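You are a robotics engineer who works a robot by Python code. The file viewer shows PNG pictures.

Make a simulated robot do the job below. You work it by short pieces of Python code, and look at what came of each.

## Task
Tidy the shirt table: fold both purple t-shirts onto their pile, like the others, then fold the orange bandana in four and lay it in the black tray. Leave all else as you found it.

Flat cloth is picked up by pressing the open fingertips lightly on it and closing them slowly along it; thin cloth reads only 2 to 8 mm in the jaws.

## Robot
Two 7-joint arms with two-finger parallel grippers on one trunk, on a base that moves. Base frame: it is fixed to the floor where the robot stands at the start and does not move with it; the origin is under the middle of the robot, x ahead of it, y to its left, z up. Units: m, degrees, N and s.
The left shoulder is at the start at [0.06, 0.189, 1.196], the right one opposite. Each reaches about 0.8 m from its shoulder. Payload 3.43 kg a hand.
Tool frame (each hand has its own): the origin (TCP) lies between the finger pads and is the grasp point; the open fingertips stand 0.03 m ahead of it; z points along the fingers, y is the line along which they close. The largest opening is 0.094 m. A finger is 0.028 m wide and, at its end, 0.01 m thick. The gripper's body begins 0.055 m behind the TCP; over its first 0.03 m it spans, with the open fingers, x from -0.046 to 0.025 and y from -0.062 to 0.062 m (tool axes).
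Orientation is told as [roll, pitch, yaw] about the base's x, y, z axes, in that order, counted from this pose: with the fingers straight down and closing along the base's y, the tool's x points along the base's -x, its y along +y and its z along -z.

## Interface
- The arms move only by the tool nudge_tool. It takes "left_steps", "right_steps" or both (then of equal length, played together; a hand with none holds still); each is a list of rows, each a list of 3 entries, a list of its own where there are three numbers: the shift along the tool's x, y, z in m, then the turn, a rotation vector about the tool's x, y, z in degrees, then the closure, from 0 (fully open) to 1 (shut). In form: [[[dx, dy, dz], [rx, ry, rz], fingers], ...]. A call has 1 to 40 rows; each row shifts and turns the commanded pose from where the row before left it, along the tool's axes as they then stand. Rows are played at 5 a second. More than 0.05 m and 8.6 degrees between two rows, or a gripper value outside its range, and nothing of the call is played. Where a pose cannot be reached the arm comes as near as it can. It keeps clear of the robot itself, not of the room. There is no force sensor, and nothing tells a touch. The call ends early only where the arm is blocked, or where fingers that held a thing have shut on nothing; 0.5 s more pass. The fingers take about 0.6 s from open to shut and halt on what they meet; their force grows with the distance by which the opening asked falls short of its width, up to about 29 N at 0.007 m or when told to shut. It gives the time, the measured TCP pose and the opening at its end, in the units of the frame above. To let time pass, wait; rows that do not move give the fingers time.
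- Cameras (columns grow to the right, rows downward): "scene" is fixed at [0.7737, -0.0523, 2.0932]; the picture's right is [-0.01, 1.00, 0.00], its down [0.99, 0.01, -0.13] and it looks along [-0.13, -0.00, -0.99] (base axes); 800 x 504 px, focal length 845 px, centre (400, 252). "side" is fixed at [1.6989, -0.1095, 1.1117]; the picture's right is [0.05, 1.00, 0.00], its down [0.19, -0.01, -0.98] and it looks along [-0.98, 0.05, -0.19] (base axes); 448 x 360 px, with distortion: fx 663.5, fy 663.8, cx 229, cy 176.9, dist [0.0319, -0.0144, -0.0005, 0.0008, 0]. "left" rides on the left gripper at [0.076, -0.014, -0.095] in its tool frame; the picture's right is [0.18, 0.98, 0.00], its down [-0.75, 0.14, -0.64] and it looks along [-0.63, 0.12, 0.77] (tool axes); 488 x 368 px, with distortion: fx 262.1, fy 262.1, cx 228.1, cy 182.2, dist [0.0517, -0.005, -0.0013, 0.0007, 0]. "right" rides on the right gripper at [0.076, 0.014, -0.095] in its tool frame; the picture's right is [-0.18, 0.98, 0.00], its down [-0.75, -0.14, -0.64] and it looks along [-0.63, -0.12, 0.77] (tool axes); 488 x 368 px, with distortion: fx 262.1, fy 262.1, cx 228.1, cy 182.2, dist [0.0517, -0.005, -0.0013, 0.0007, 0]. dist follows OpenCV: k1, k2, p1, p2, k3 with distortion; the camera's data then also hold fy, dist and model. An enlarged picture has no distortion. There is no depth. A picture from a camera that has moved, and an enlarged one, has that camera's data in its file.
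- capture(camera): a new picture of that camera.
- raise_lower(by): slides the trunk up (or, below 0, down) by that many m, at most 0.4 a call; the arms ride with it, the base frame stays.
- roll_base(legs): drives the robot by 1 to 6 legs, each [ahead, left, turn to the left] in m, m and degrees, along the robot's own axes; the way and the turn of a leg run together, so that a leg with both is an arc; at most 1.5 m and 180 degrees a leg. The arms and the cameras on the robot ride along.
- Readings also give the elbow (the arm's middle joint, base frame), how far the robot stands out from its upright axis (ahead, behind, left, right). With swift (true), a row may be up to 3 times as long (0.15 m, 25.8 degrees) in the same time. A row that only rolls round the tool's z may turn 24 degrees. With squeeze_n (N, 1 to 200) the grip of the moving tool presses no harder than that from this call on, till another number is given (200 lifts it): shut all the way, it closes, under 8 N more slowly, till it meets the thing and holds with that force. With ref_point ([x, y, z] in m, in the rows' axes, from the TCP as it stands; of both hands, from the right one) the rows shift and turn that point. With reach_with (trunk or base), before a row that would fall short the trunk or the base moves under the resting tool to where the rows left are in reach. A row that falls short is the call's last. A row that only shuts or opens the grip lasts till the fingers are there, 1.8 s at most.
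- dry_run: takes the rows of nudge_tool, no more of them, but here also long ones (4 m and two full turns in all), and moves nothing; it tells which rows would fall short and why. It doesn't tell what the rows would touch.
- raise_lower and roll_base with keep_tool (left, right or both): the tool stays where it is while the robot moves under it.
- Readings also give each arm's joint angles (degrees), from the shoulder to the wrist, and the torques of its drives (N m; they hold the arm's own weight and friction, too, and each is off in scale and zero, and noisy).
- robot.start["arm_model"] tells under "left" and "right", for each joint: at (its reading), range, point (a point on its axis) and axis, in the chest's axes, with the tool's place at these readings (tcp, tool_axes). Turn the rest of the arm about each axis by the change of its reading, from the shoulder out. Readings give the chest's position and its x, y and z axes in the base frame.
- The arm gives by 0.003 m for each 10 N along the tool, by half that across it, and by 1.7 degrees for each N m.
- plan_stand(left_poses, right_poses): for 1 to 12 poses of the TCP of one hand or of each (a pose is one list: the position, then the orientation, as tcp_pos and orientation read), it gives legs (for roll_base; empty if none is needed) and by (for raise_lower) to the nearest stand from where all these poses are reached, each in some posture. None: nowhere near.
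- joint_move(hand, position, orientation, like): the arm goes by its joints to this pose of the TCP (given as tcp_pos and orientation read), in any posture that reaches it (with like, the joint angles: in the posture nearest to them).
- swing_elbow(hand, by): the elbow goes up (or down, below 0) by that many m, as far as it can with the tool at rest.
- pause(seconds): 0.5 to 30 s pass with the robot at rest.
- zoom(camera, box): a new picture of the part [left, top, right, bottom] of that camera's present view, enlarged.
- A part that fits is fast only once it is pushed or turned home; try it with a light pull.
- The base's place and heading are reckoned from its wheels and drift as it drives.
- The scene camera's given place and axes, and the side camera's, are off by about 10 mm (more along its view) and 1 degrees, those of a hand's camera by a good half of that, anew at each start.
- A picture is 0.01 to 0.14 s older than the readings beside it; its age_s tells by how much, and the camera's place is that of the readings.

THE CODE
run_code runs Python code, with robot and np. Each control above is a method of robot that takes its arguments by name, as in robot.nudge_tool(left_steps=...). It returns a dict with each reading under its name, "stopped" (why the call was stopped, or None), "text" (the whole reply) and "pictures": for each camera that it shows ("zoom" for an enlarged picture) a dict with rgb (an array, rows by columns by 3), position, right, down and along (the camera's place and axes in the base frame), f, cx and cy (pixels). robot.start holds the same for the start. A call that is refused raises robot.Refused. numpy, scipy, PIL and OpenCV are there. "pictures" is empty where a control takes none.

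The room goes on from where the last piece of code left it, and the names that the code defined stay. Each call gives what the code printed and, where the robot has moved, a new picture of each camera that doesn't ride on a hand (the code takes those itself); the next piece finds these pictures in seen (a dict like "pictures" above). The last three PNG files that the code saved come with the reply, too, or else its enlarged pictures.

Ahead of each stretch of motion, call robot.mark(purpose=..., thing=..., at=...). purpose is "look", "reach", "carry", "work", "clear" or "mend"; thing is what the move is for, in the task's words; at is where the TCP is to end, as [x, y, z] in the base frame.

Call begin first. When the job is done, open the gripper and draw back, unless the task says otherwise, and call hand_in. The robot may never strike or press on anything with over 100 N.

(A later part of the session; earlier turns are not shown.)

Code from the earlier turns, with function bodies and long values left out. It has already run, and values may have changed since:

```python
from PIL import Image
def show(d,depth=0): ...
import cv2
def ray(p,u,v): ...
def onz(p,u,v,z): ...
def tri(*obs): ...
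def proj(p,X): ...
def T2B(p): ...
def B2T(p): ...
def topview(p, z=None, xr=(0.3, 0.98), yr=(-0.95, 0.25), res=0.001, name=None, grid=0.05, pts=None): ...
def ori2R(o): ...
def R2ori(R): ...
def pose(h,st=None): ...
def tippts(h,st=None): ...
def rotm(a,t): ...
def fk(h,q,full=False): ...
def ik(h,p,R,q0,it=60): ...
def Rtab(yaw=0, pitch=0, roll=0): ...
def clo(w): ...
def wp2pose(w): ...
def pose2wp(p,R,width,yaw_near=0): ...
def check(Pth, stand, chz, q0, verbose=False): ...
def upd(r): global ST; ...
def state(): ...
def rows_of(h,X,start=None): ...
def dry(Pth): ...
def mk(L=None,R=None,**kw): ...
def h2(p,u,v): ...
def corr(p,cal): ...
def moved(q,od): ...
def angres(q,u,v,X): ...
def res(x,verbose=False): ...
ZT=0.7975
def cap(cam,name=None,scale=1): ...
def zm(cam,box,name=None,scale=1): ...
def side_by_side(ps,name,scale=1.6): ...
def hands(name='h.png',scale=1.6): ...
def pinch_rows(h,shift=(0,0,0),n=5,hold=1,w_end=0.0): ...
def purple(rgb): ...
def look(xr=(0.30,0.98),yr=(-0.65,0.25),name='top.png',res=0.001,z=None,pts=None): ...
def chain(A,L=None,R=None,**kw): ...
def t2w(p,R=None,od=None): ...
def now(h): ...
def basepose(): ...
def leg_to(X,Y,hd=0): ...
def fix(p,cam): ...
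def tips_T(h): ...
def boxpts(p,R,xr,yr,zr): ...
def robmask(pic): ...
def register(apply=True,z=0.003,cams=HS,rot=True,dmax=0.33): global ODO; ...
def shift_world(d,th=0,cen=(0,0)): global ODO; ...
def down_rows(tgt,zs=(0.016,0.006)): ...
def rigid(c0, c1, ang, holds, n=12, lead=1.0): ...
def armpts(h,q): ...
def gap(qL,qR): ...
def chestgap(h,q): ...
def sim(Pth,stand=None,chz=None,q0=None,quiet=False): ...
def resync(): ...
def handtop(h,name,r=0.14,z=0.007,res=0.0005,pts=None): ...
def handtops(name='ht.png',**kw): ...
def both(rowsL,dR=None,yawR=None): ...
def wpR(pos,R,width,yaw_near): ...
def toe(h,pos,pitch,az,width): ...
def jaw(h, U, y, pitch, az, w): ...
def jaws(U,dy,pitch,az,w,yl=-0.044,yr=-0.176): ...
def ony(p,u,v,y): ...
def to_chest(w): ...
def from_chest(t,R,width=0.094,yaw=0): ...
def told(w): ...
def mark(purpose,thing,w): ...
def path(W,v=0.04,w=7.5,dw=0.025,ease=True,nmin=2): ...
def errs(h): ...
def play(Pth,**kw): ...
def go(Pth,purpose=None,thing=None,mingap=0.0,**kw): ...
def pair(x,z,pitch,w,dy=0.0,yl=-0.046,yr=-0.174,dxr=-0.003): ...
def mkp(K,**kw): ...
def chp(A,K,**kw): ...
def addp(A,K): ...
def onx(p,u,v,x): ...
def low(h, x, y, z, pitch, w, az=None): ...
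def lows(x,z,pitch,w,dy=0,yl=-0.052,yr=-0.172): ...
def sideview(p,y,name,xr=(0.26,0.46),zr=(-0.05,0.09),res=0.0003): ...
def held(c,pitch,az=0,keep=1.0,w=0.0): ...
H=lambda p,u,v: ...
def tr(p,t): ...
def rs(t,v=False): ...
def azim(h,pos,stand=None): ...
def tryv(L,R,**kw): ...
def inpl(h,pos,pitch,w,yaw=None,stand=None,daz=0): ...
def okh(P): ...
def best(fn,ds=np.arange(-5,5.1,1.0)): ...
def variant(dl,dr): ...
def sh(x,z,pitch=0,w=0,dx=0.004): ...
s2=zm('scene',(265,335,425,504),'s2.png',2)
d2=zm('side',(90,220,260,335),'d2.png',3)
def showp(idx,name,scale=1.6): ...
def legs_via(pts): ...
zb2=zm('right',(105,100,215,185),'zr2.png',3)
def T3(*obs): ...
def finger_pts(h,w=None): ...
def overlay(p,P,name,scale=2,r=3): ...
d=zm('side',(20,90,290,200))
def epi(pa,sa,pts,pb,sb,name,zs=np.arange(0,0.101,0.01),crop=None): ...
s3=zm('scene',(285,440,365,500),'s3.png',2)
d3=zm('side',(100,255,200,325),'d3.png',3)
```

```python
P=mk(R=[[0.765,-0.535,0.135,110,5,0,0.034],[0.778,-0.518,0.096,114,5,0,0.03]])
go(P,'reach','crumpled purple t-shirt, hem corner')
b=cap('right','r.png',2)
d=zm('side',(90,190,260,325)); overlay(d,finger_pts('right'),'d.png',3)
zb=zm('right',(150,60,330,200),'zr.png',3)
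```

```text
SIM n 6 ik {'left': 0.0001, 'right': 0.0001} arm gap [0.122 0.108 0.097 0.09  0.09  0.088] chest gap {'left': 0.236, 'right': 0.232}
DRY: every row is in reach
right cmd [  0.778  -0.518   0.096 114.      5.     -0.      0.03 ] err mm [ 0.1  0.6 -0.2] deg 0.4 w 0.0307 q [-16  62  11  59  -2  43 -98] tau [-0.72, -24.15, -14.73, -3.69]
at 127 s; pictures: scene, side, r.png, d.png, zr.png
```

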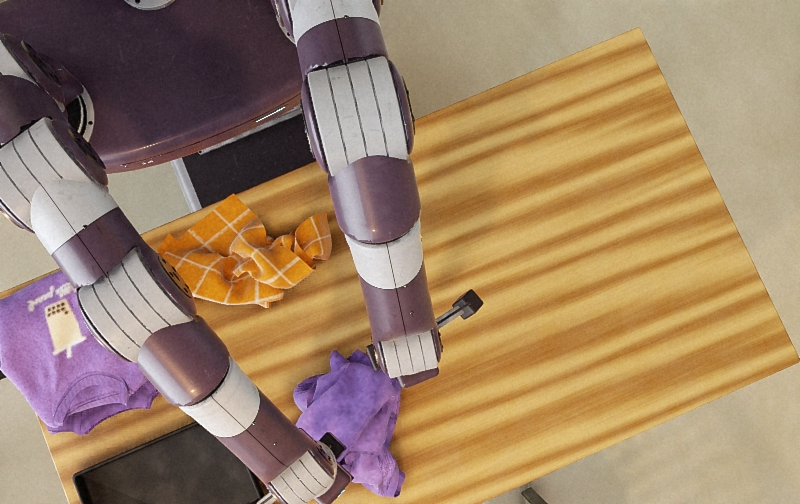

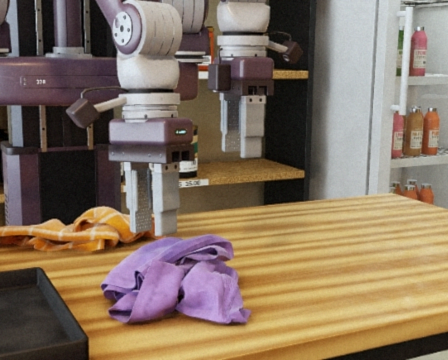

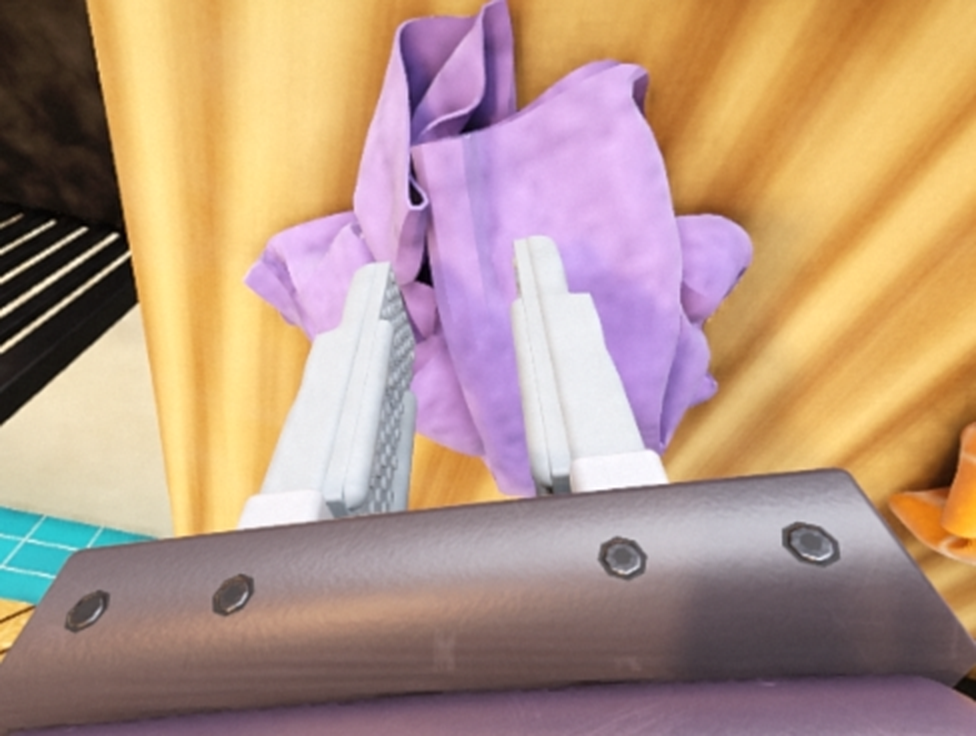

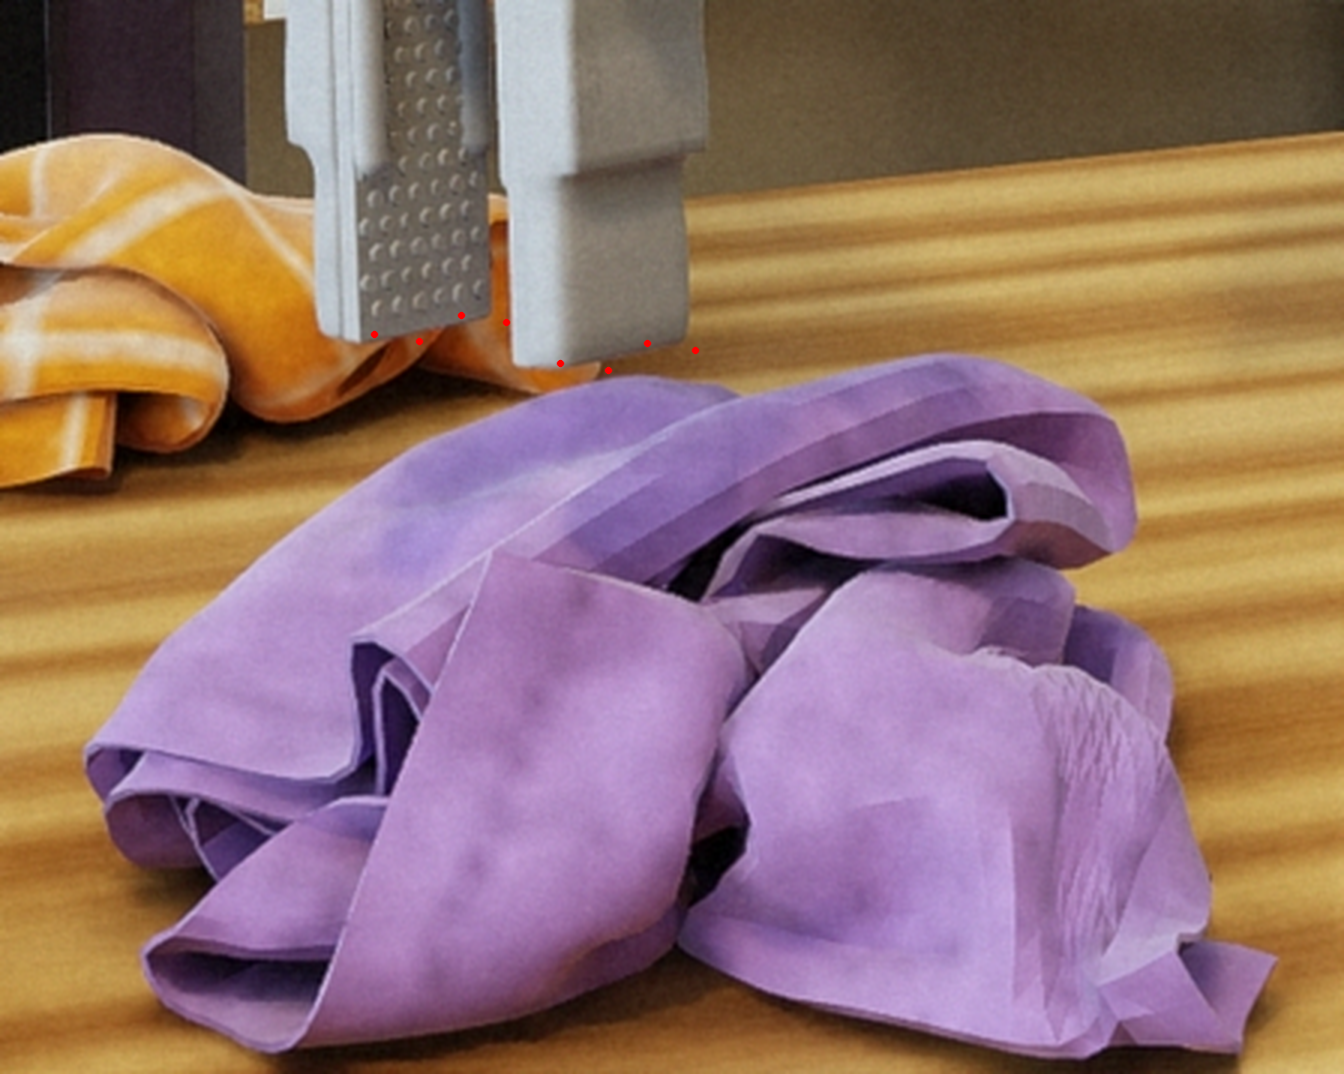

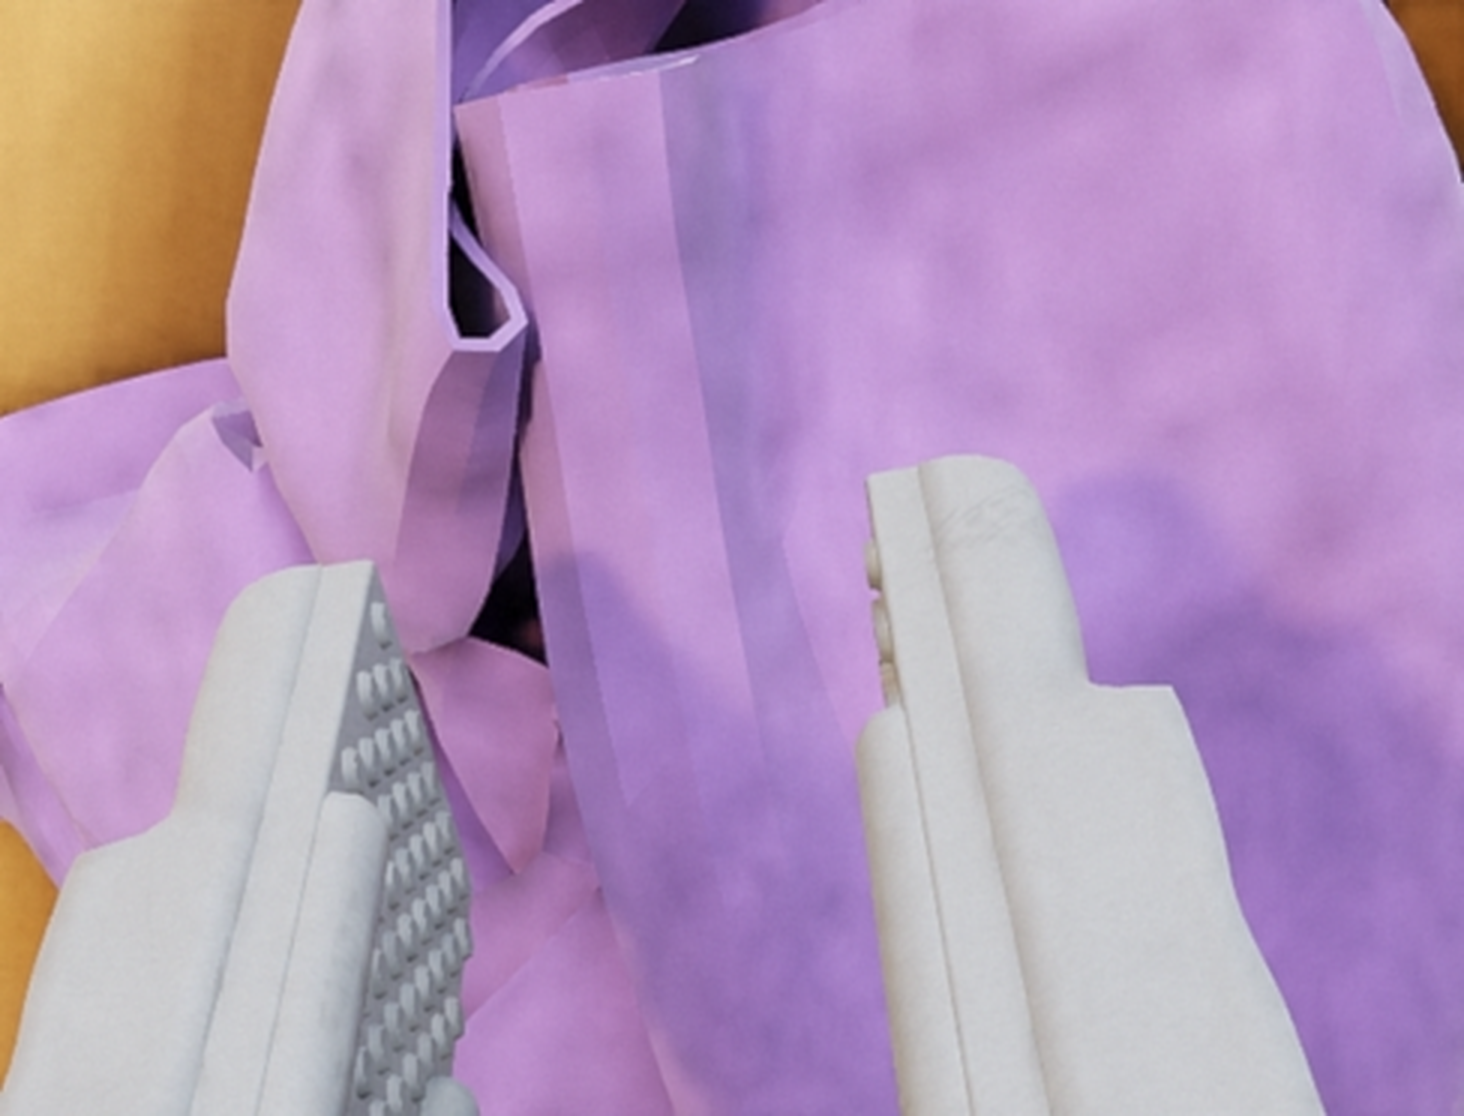

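```python
print('S2 top',T3((zb,3,452,347),(zb2,3,292,1020)),T3((zb,3,452,347),(d3,3,705,122)),T3((zb,3,452,347),(s3,2,785,640)))
print('ridge',T3((zb,3,500,95),(zb2,3,245,797)),T3((zb,3,500,95),(s3,2,650,703)))
def onzT(p,s,u,v,z): 
    X=B2T(onz(p,u/s,v/s,ZT+z)); X[2]-=ZT; return np.round(X,4)
n=np.array([np.cos(np.radians(24)),np.sin(np.radians(24))]); t=np.array([-n[1],n[0]]); c=np.array([0.778,-0.518])
for nm,u,v,z in [('far edge',520,450,0.058),('far edge',545,650,0.06),('far edge',600,900,0.062),('top far',540,350,0.069),('top near',700,350,0.069),('valley',780,350,0.055),('S2 near',525,320,0.066),('S2 far',452,347,0.07),('S2 seam',480,620,0.055),('hem end',500,95,0.058)]:
    X=onzT(zb,3,u,v,z); print(nm,X,'n',round((X[:2]-c)@n,4),'t',round((X[:2]-c)@t,4))
print(np.round([( (p[:2]-c)@n,(p[:2]-c)@t,p[2]-ZT) for p in tips_T('right')],4))
```

```text
S2 top (array([ 0.799 , -0.5259,  0.0672]), array([0.6, 0.6])) (array([ 0.7981, -0.5291,  0.0714]), array([1.8, 1.8])) (array([ 0.7969, -0.5319,  0.0821]), array([0.8, 0.8]))
ridge (array([ 0.7998, -0.5408,  0.0554]), array([0.3, 0.3])) (array([ 0.7979, -0.5456,  0.0716]), array([0.5, 0.5]))
far edge [ 0.7925 -0.5141  0.058 ] n 0.0148 t -0.0023
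far edge [ 0.7867 -0.4974  0.06  ] n 0.0163 t 0.0153
far edge [ 0.7763 -0.4739  0.062 ] n 0.0164 t 0.041
top far [ 0.7922 -0.5276  0.069 ] n 0.0091 t -0.0145
top near [ 0.7807 -0.5307  0.069 ] n -0.0027 t -0.0127
valley [ 0.7739 -0.5267  0.055 ] n -0.0073 t -0.0063
S2 near [ 0.7939 -0.5283  0.066 ] n 0.0103 t -0.0159
S2 far [ 0.7986 -0.5265  0.07  ] n 0.0154 t -0.0161
S2 seam [ 0.7929 -0.4958  0.055 ] n 0.0226 t 0.0142
hem end [ 0.7994 -0.5413  0.058 ] n 0.0101 t -0.03
[[ 0.0157  0.0135  0.0964]
 [ 0.0257  0.0135  0.0972]
 [ 0.0157 -0.0125  0.0975]
 [ 0.0256 -0.0124  0.0982]
 [-0.0149  0.0134  0.0941]
 [-0.0249  0.0134  0.0934]
 [-0.0149 -0.0125  0.0952]
 [-0.0249 -0.0126  0.0944]]
at 127 s; pictures: none, as the robot has not moved
```

```python
cc=c-0.002*n+0.004*t
P=mk(R=[[*cc,0.066,114,5,0,0.03],[*(cc+0.002*n),0.047,114,5,0,0.03]],v=0.02)
P={'right':np.vstack([P['right']])}
go(P,'reach','crumpled purple t-shirt, hem corner')
zb=zm('right',(150,60,330,200),'zr.png',2.4)
d=zm('side',(90,210,260,335),'d.png',2.6)
```

```text
SIM n 4 ik {'left': 0.0001, 'right': 0.0003} arm gap [0.086 0.081 0.076 0.075] chest gap {'left': 0.236, 'right': 0.216}
DRY: every row is in reach
right cmd [  0.776  -0.514   0.047 114.      5.     -0.      0.03 ] err mm [-0.4  0.3 -0.1] deg 0.1 w 0.0296 q [-16  68  12  55  -2  40 -98] tau [-0.77, -24.25, -14.65, -3.59]
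at 128 s; pictures: scene, side, zr.png, d.png
```

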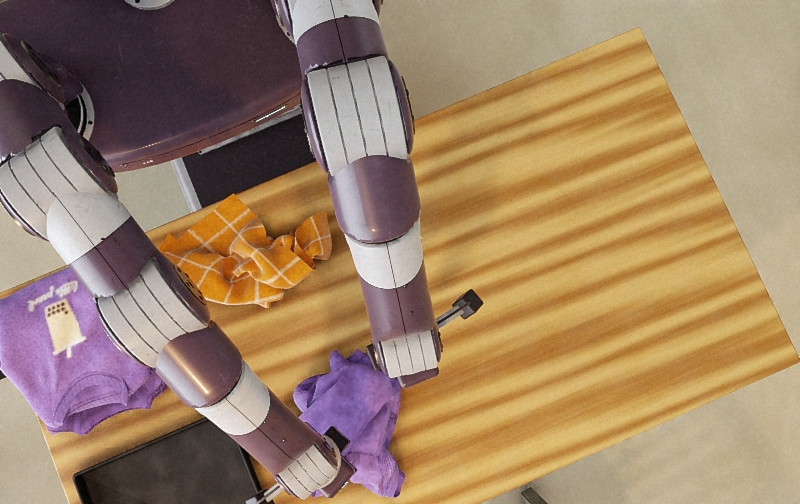

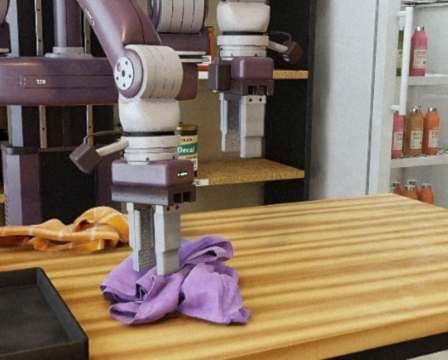

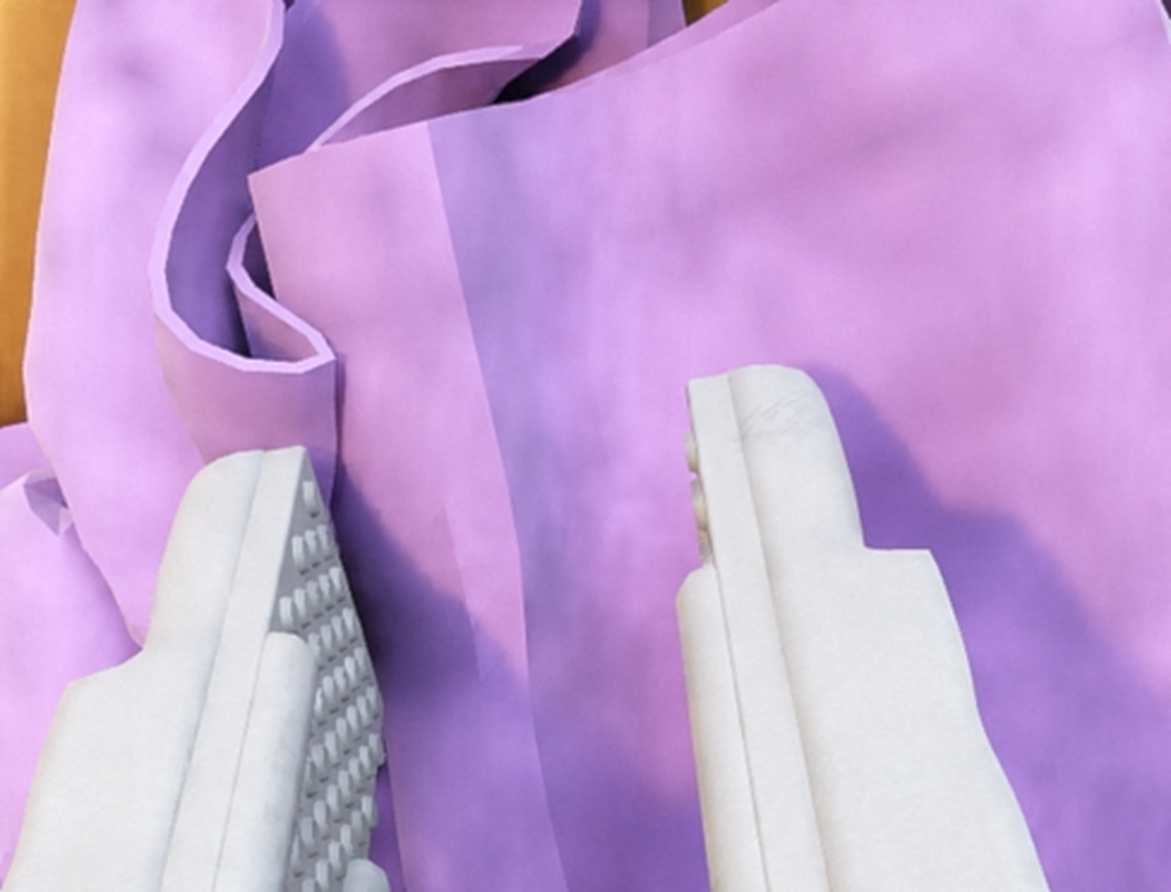

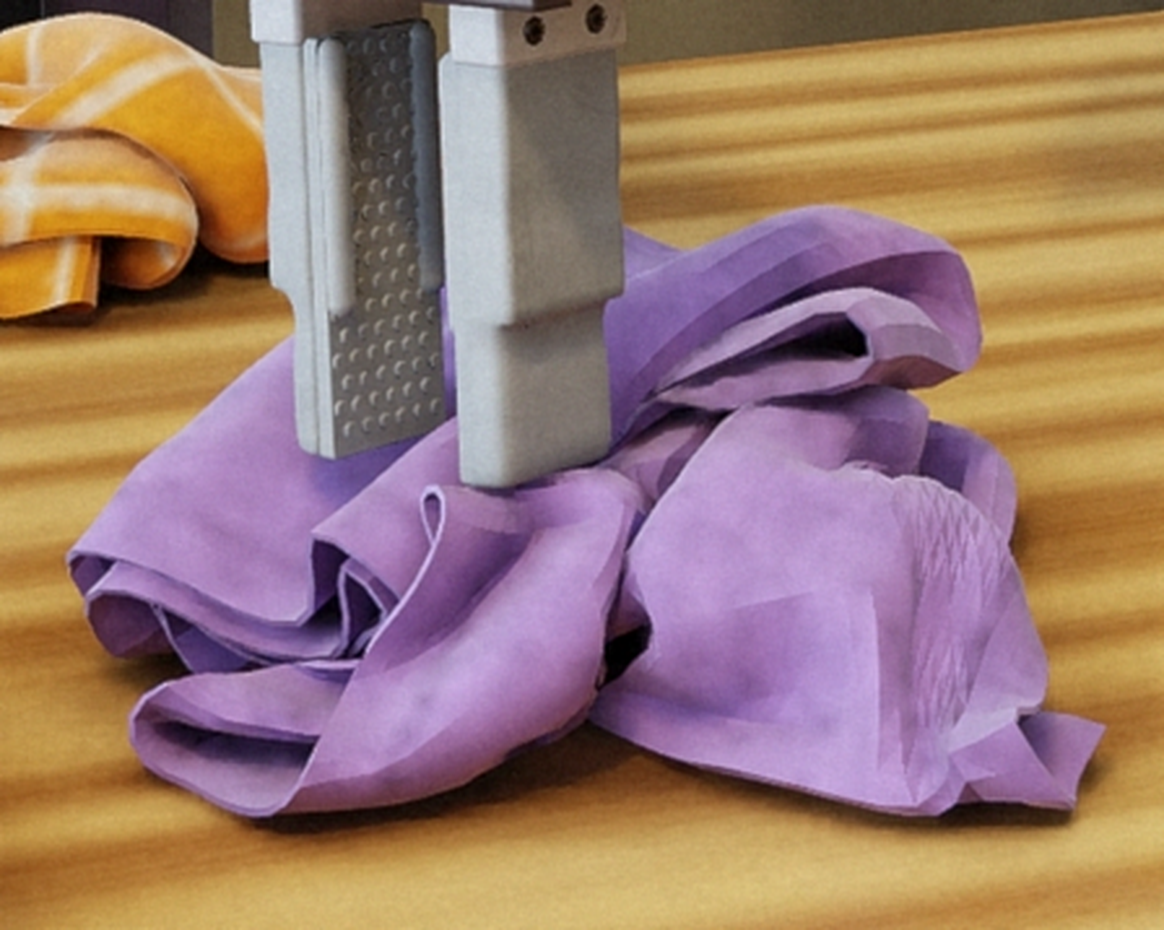

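```python
P=mk(R=[[*(cc+0.004*n),0.031,114,5,0,0.03]],v=0.012)
go(P)
zb=zm('right',(150,60,330,200),'zr.png',2.4)
d=zm('side',(90,210,260,335),'d.png',2.6)
```

```text
SIM n 3 ik {'left': 0.0001, 'right': 0.0002} arm gap [0.074 0.074 0.074] chest gap {'left': 0.236, 'right': 0.21}
DRY: every row is in reach
right cmd [  0.778  -0.514   0.031 114.      5.     -0.      0.03 ] err mm [0.1 0.1 0. ] deg 0.1 w 0.0296 q [-16  71  11  53  -2  40 -98] tau [-1.2, -24.07, -14.15, -3.59]
at 130 s; pictures: scene, side, zr.png, d.png
```

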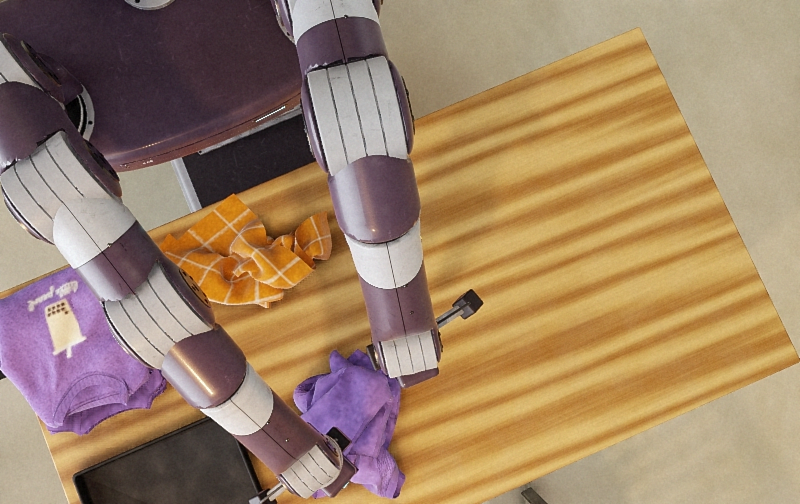

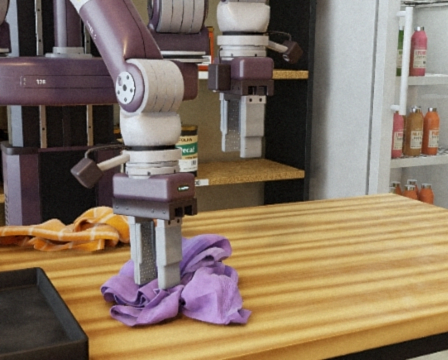

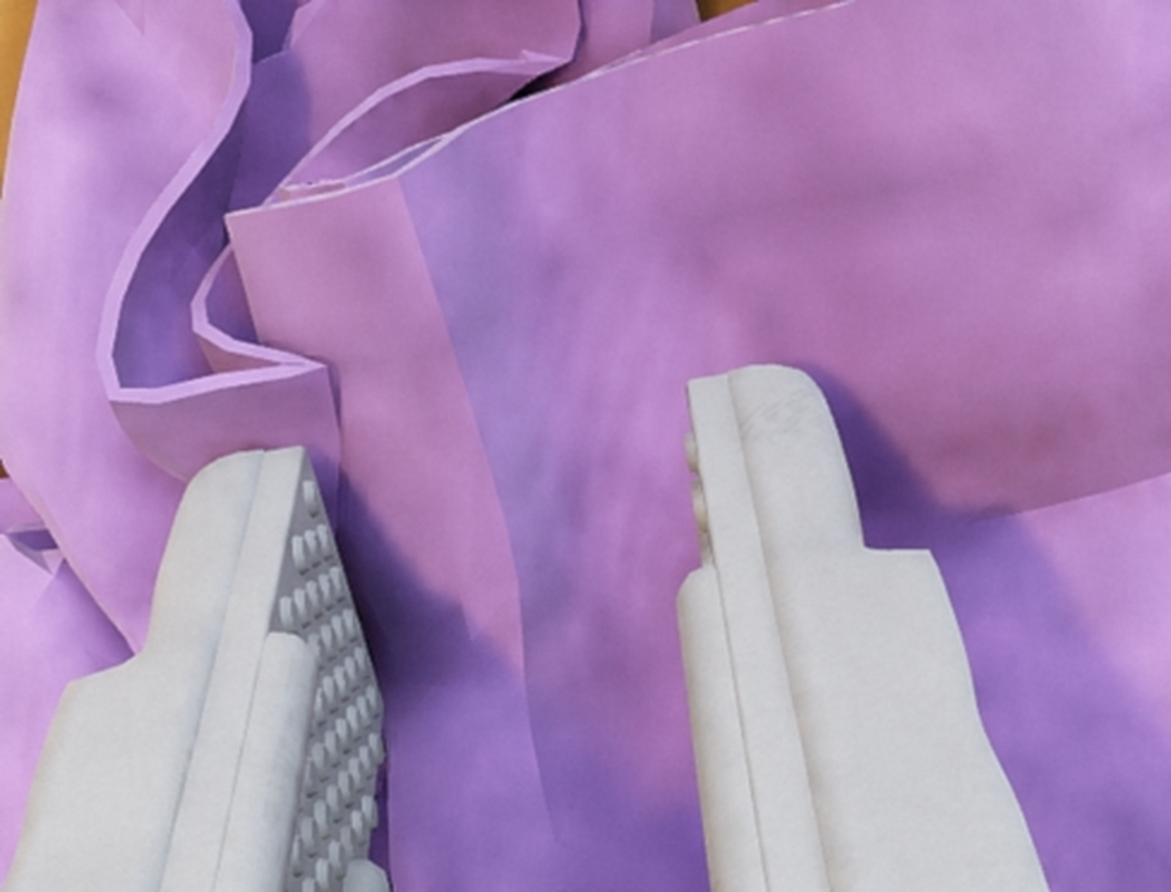

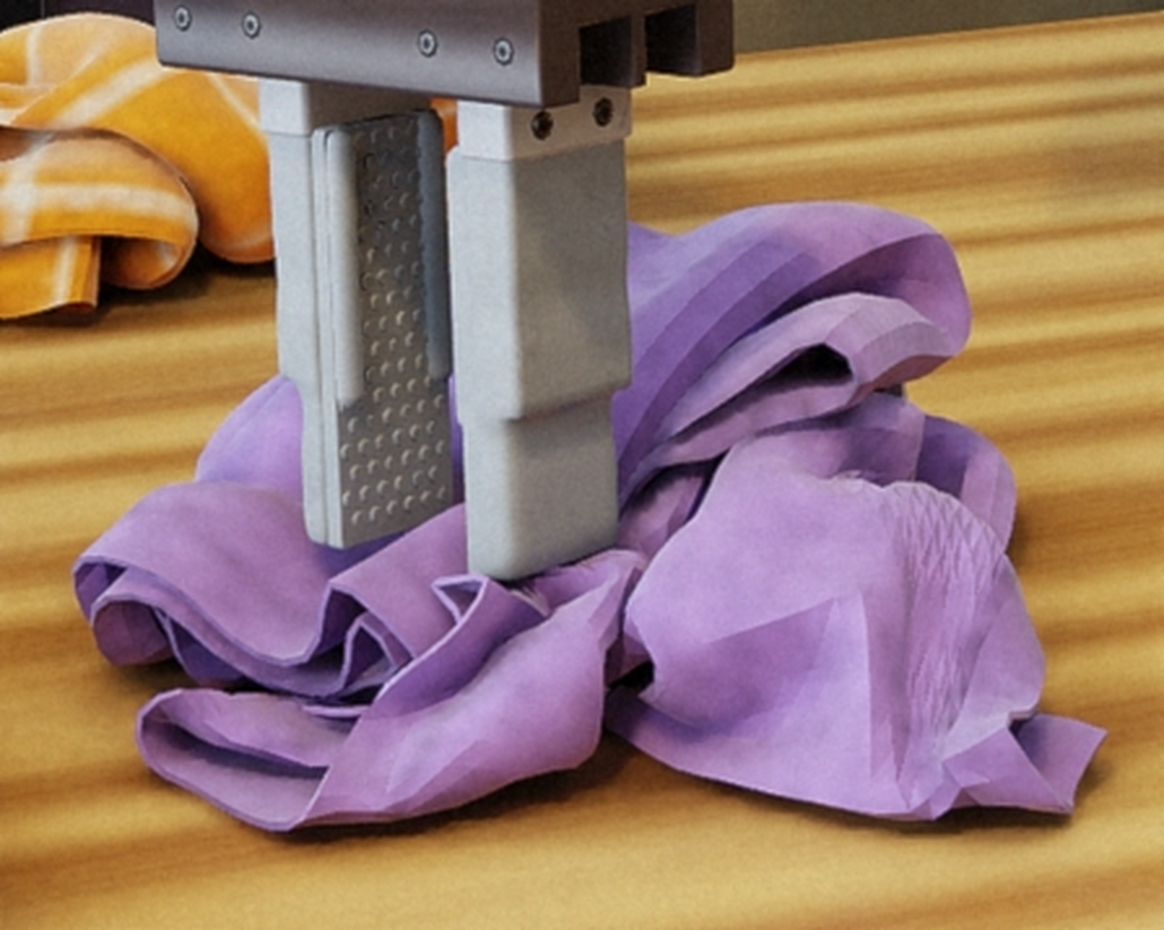

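```python
X=pinch_rows('right',shift=(*(0.010*n),-0.008),n=5,hold=1)
X[0,2]-=0.004; X[1,2]-=0.004; X[2,2]-=0.003; X[3,2]-=0.0016
play({'right':X})
zb=zm('right',(150,60,330,200),'zr.png',2.4)
d=zm('side',(90,210,260,335),'d.png',2.6)
```

```text
right cmd [  0.787  -0.509   0.023 114.      5.     -0.      0.   ] err mm [-0.  -0.  -0.1] deg 0.3 w 0.0068 q [-16  76   9  48  -2  43 -98] tau [-0.9, -24.57, -14.54, -3.61]
at 131 s; pictures: scene, side, zr.png, d.png
```

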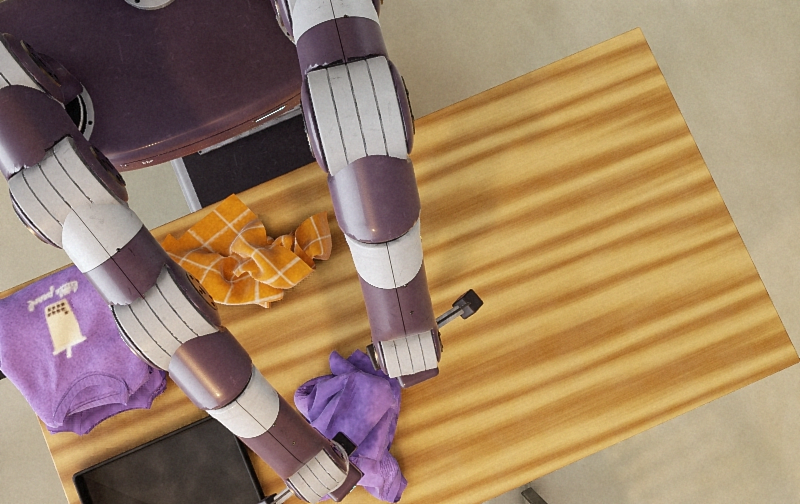

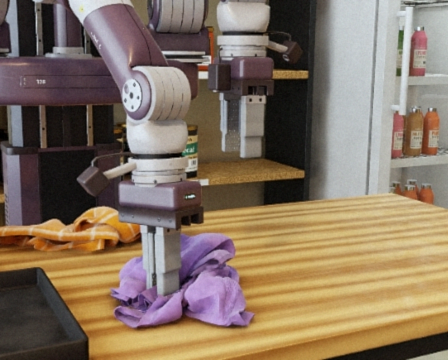

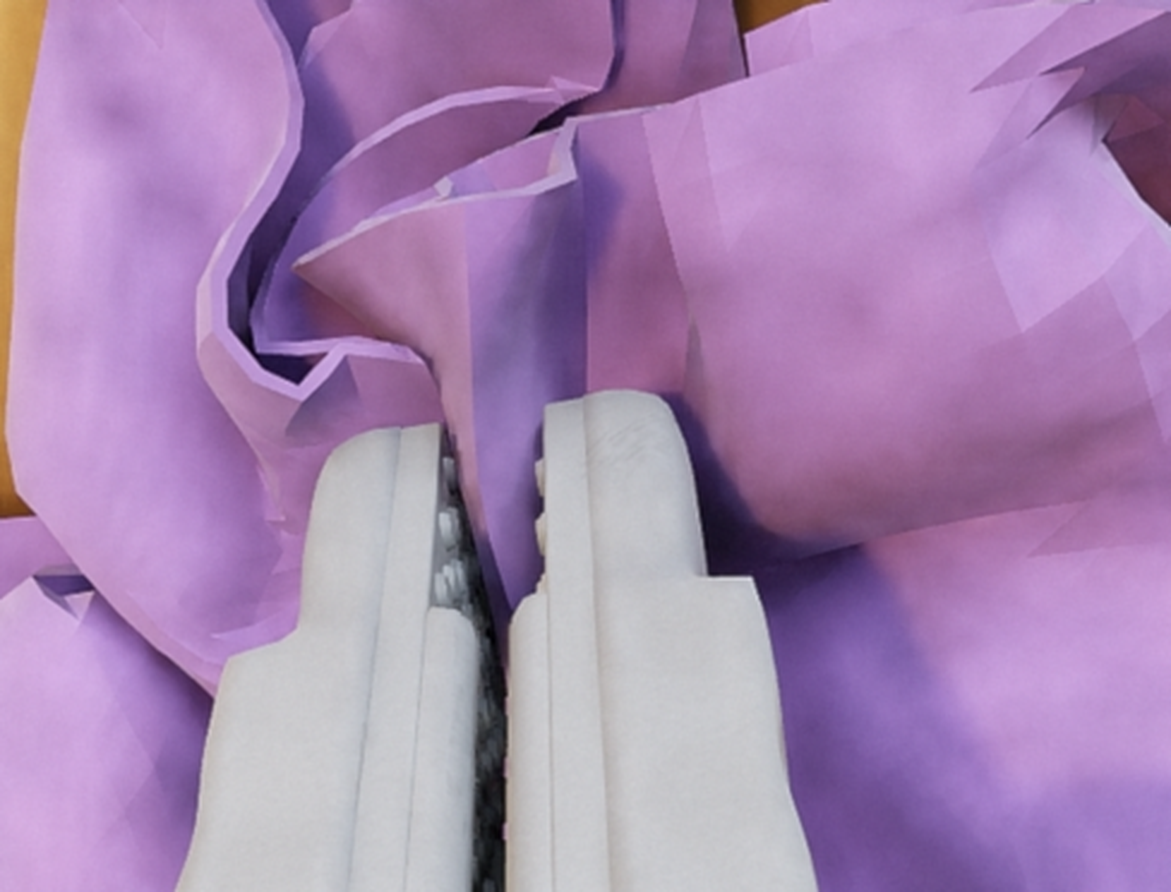

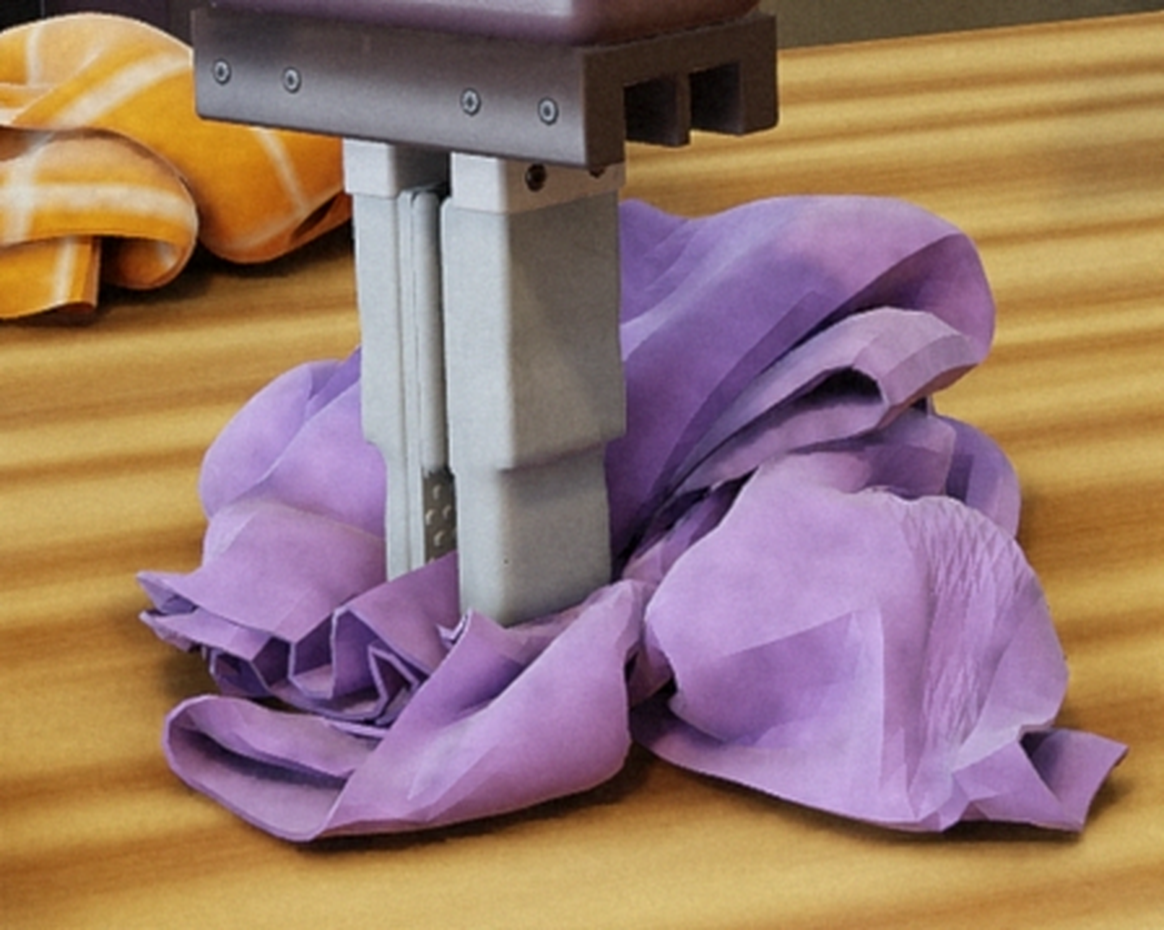

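```python
P=mk(R=[[0.783,-0.511,0.07,114,5,0,0],[0.745,-0.525,0.20,110,10,0,0]],v=0.03)
go(P,'work','crumpled purple t-shirt: lift to spread it')
a=zm('left',(130,60,400,265),'zl.png',2.4)
d=zm('side',(60,130,300,335),'d.png',2.6)
b=cap('right','r.png',2)
```

```text
SIM n 8 ik {'left': 0.0001, 'right': 0.0002} arm gap [0.073 0.077 0.084 0.081 0.072 0.067 0.067 0.069] chest gap {'left': 0.236, 'right': 0.209}
DRY: every row is in reach
right cmd [  0.745  -0.525   0.2   110.     10.      0.      0.   ] err mm [-0.9  0.2  0.3] deg 0.3 w 0.0066 q [-16  38  16  78  -4  38 -92] tau [-0.95, -19.93, -14.89, -4.02]
at 134 s; pictures: scene, side, zl.png, d.png, r.png
```

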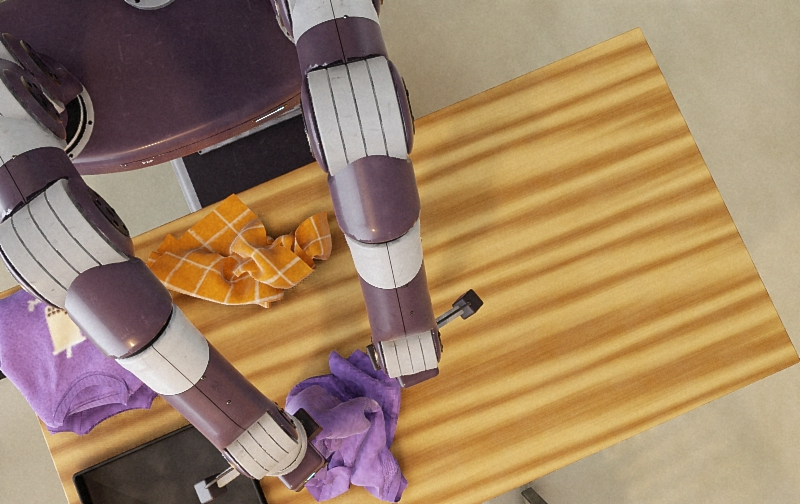

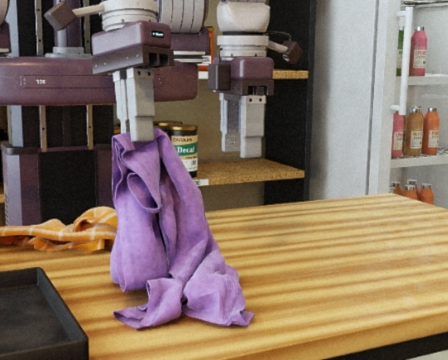

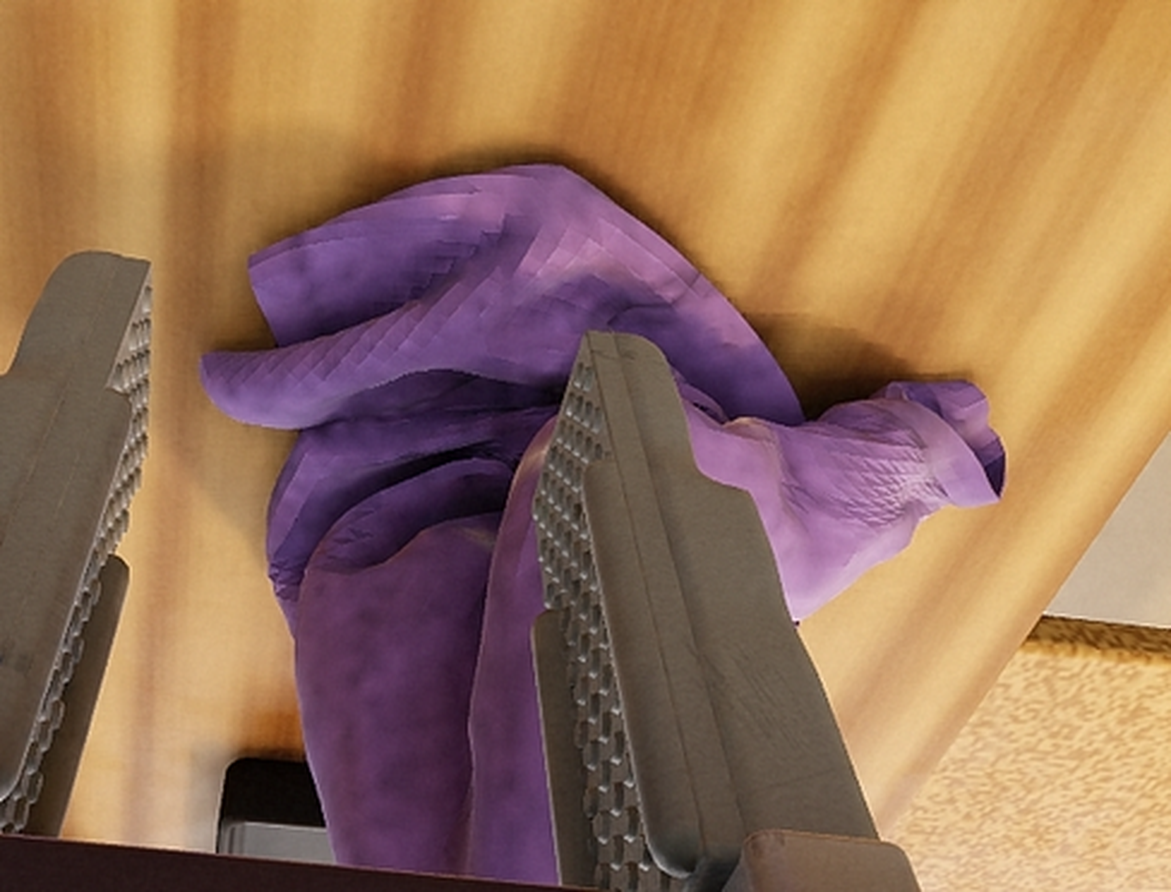

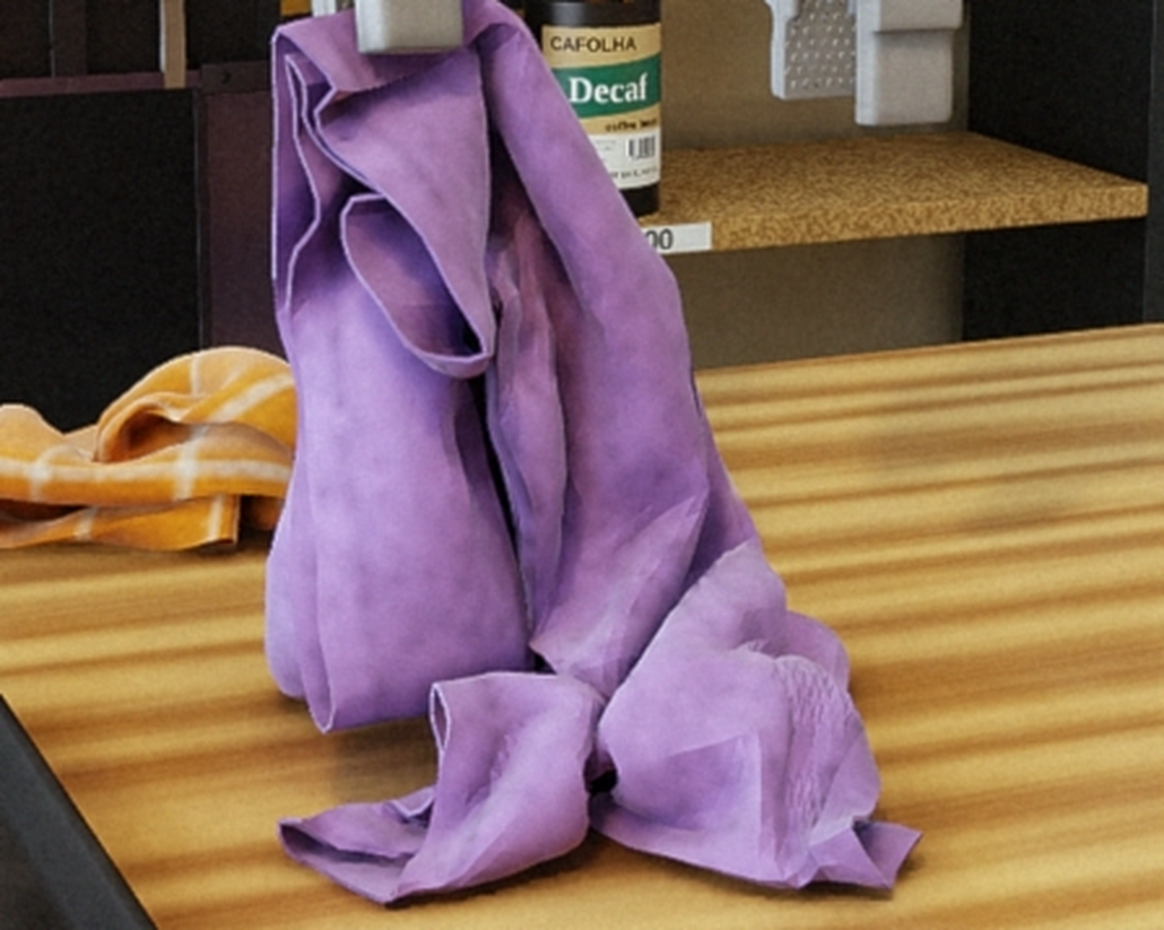

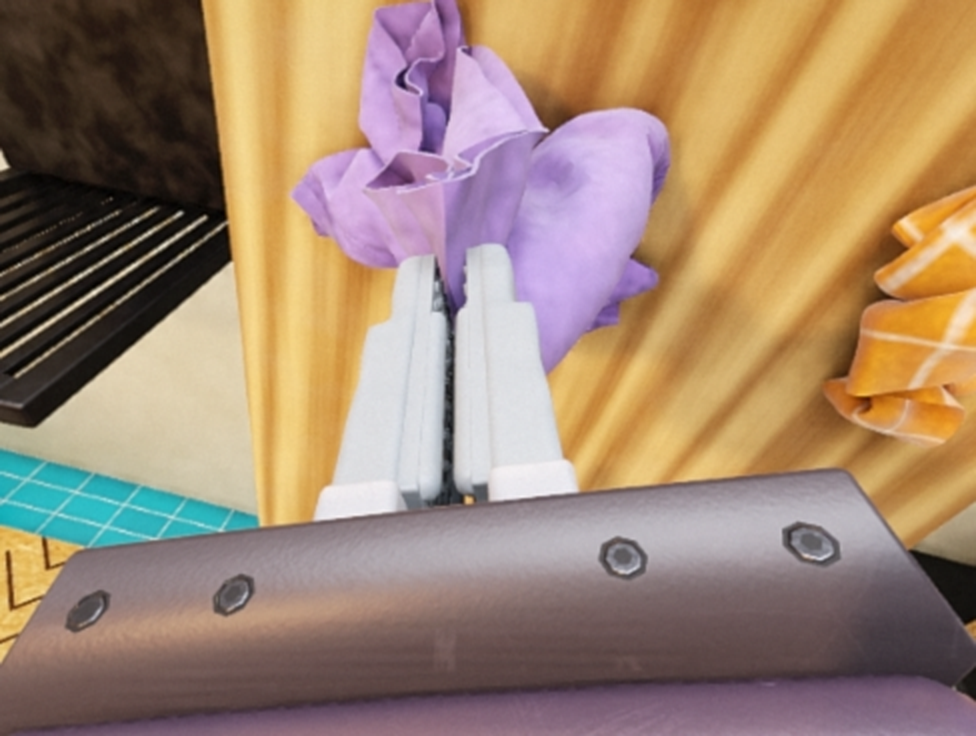

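```python
d4=zm('side',(95,120,245,240),'d.png',3)
d5=zm('side',(95,205,255,333),'d2.png',3)
s4=zm('scene',(270,340,420,504),'s2.png',2)
```

```text
at 134 s; pictures: d.png, d2.png, s2.png
```

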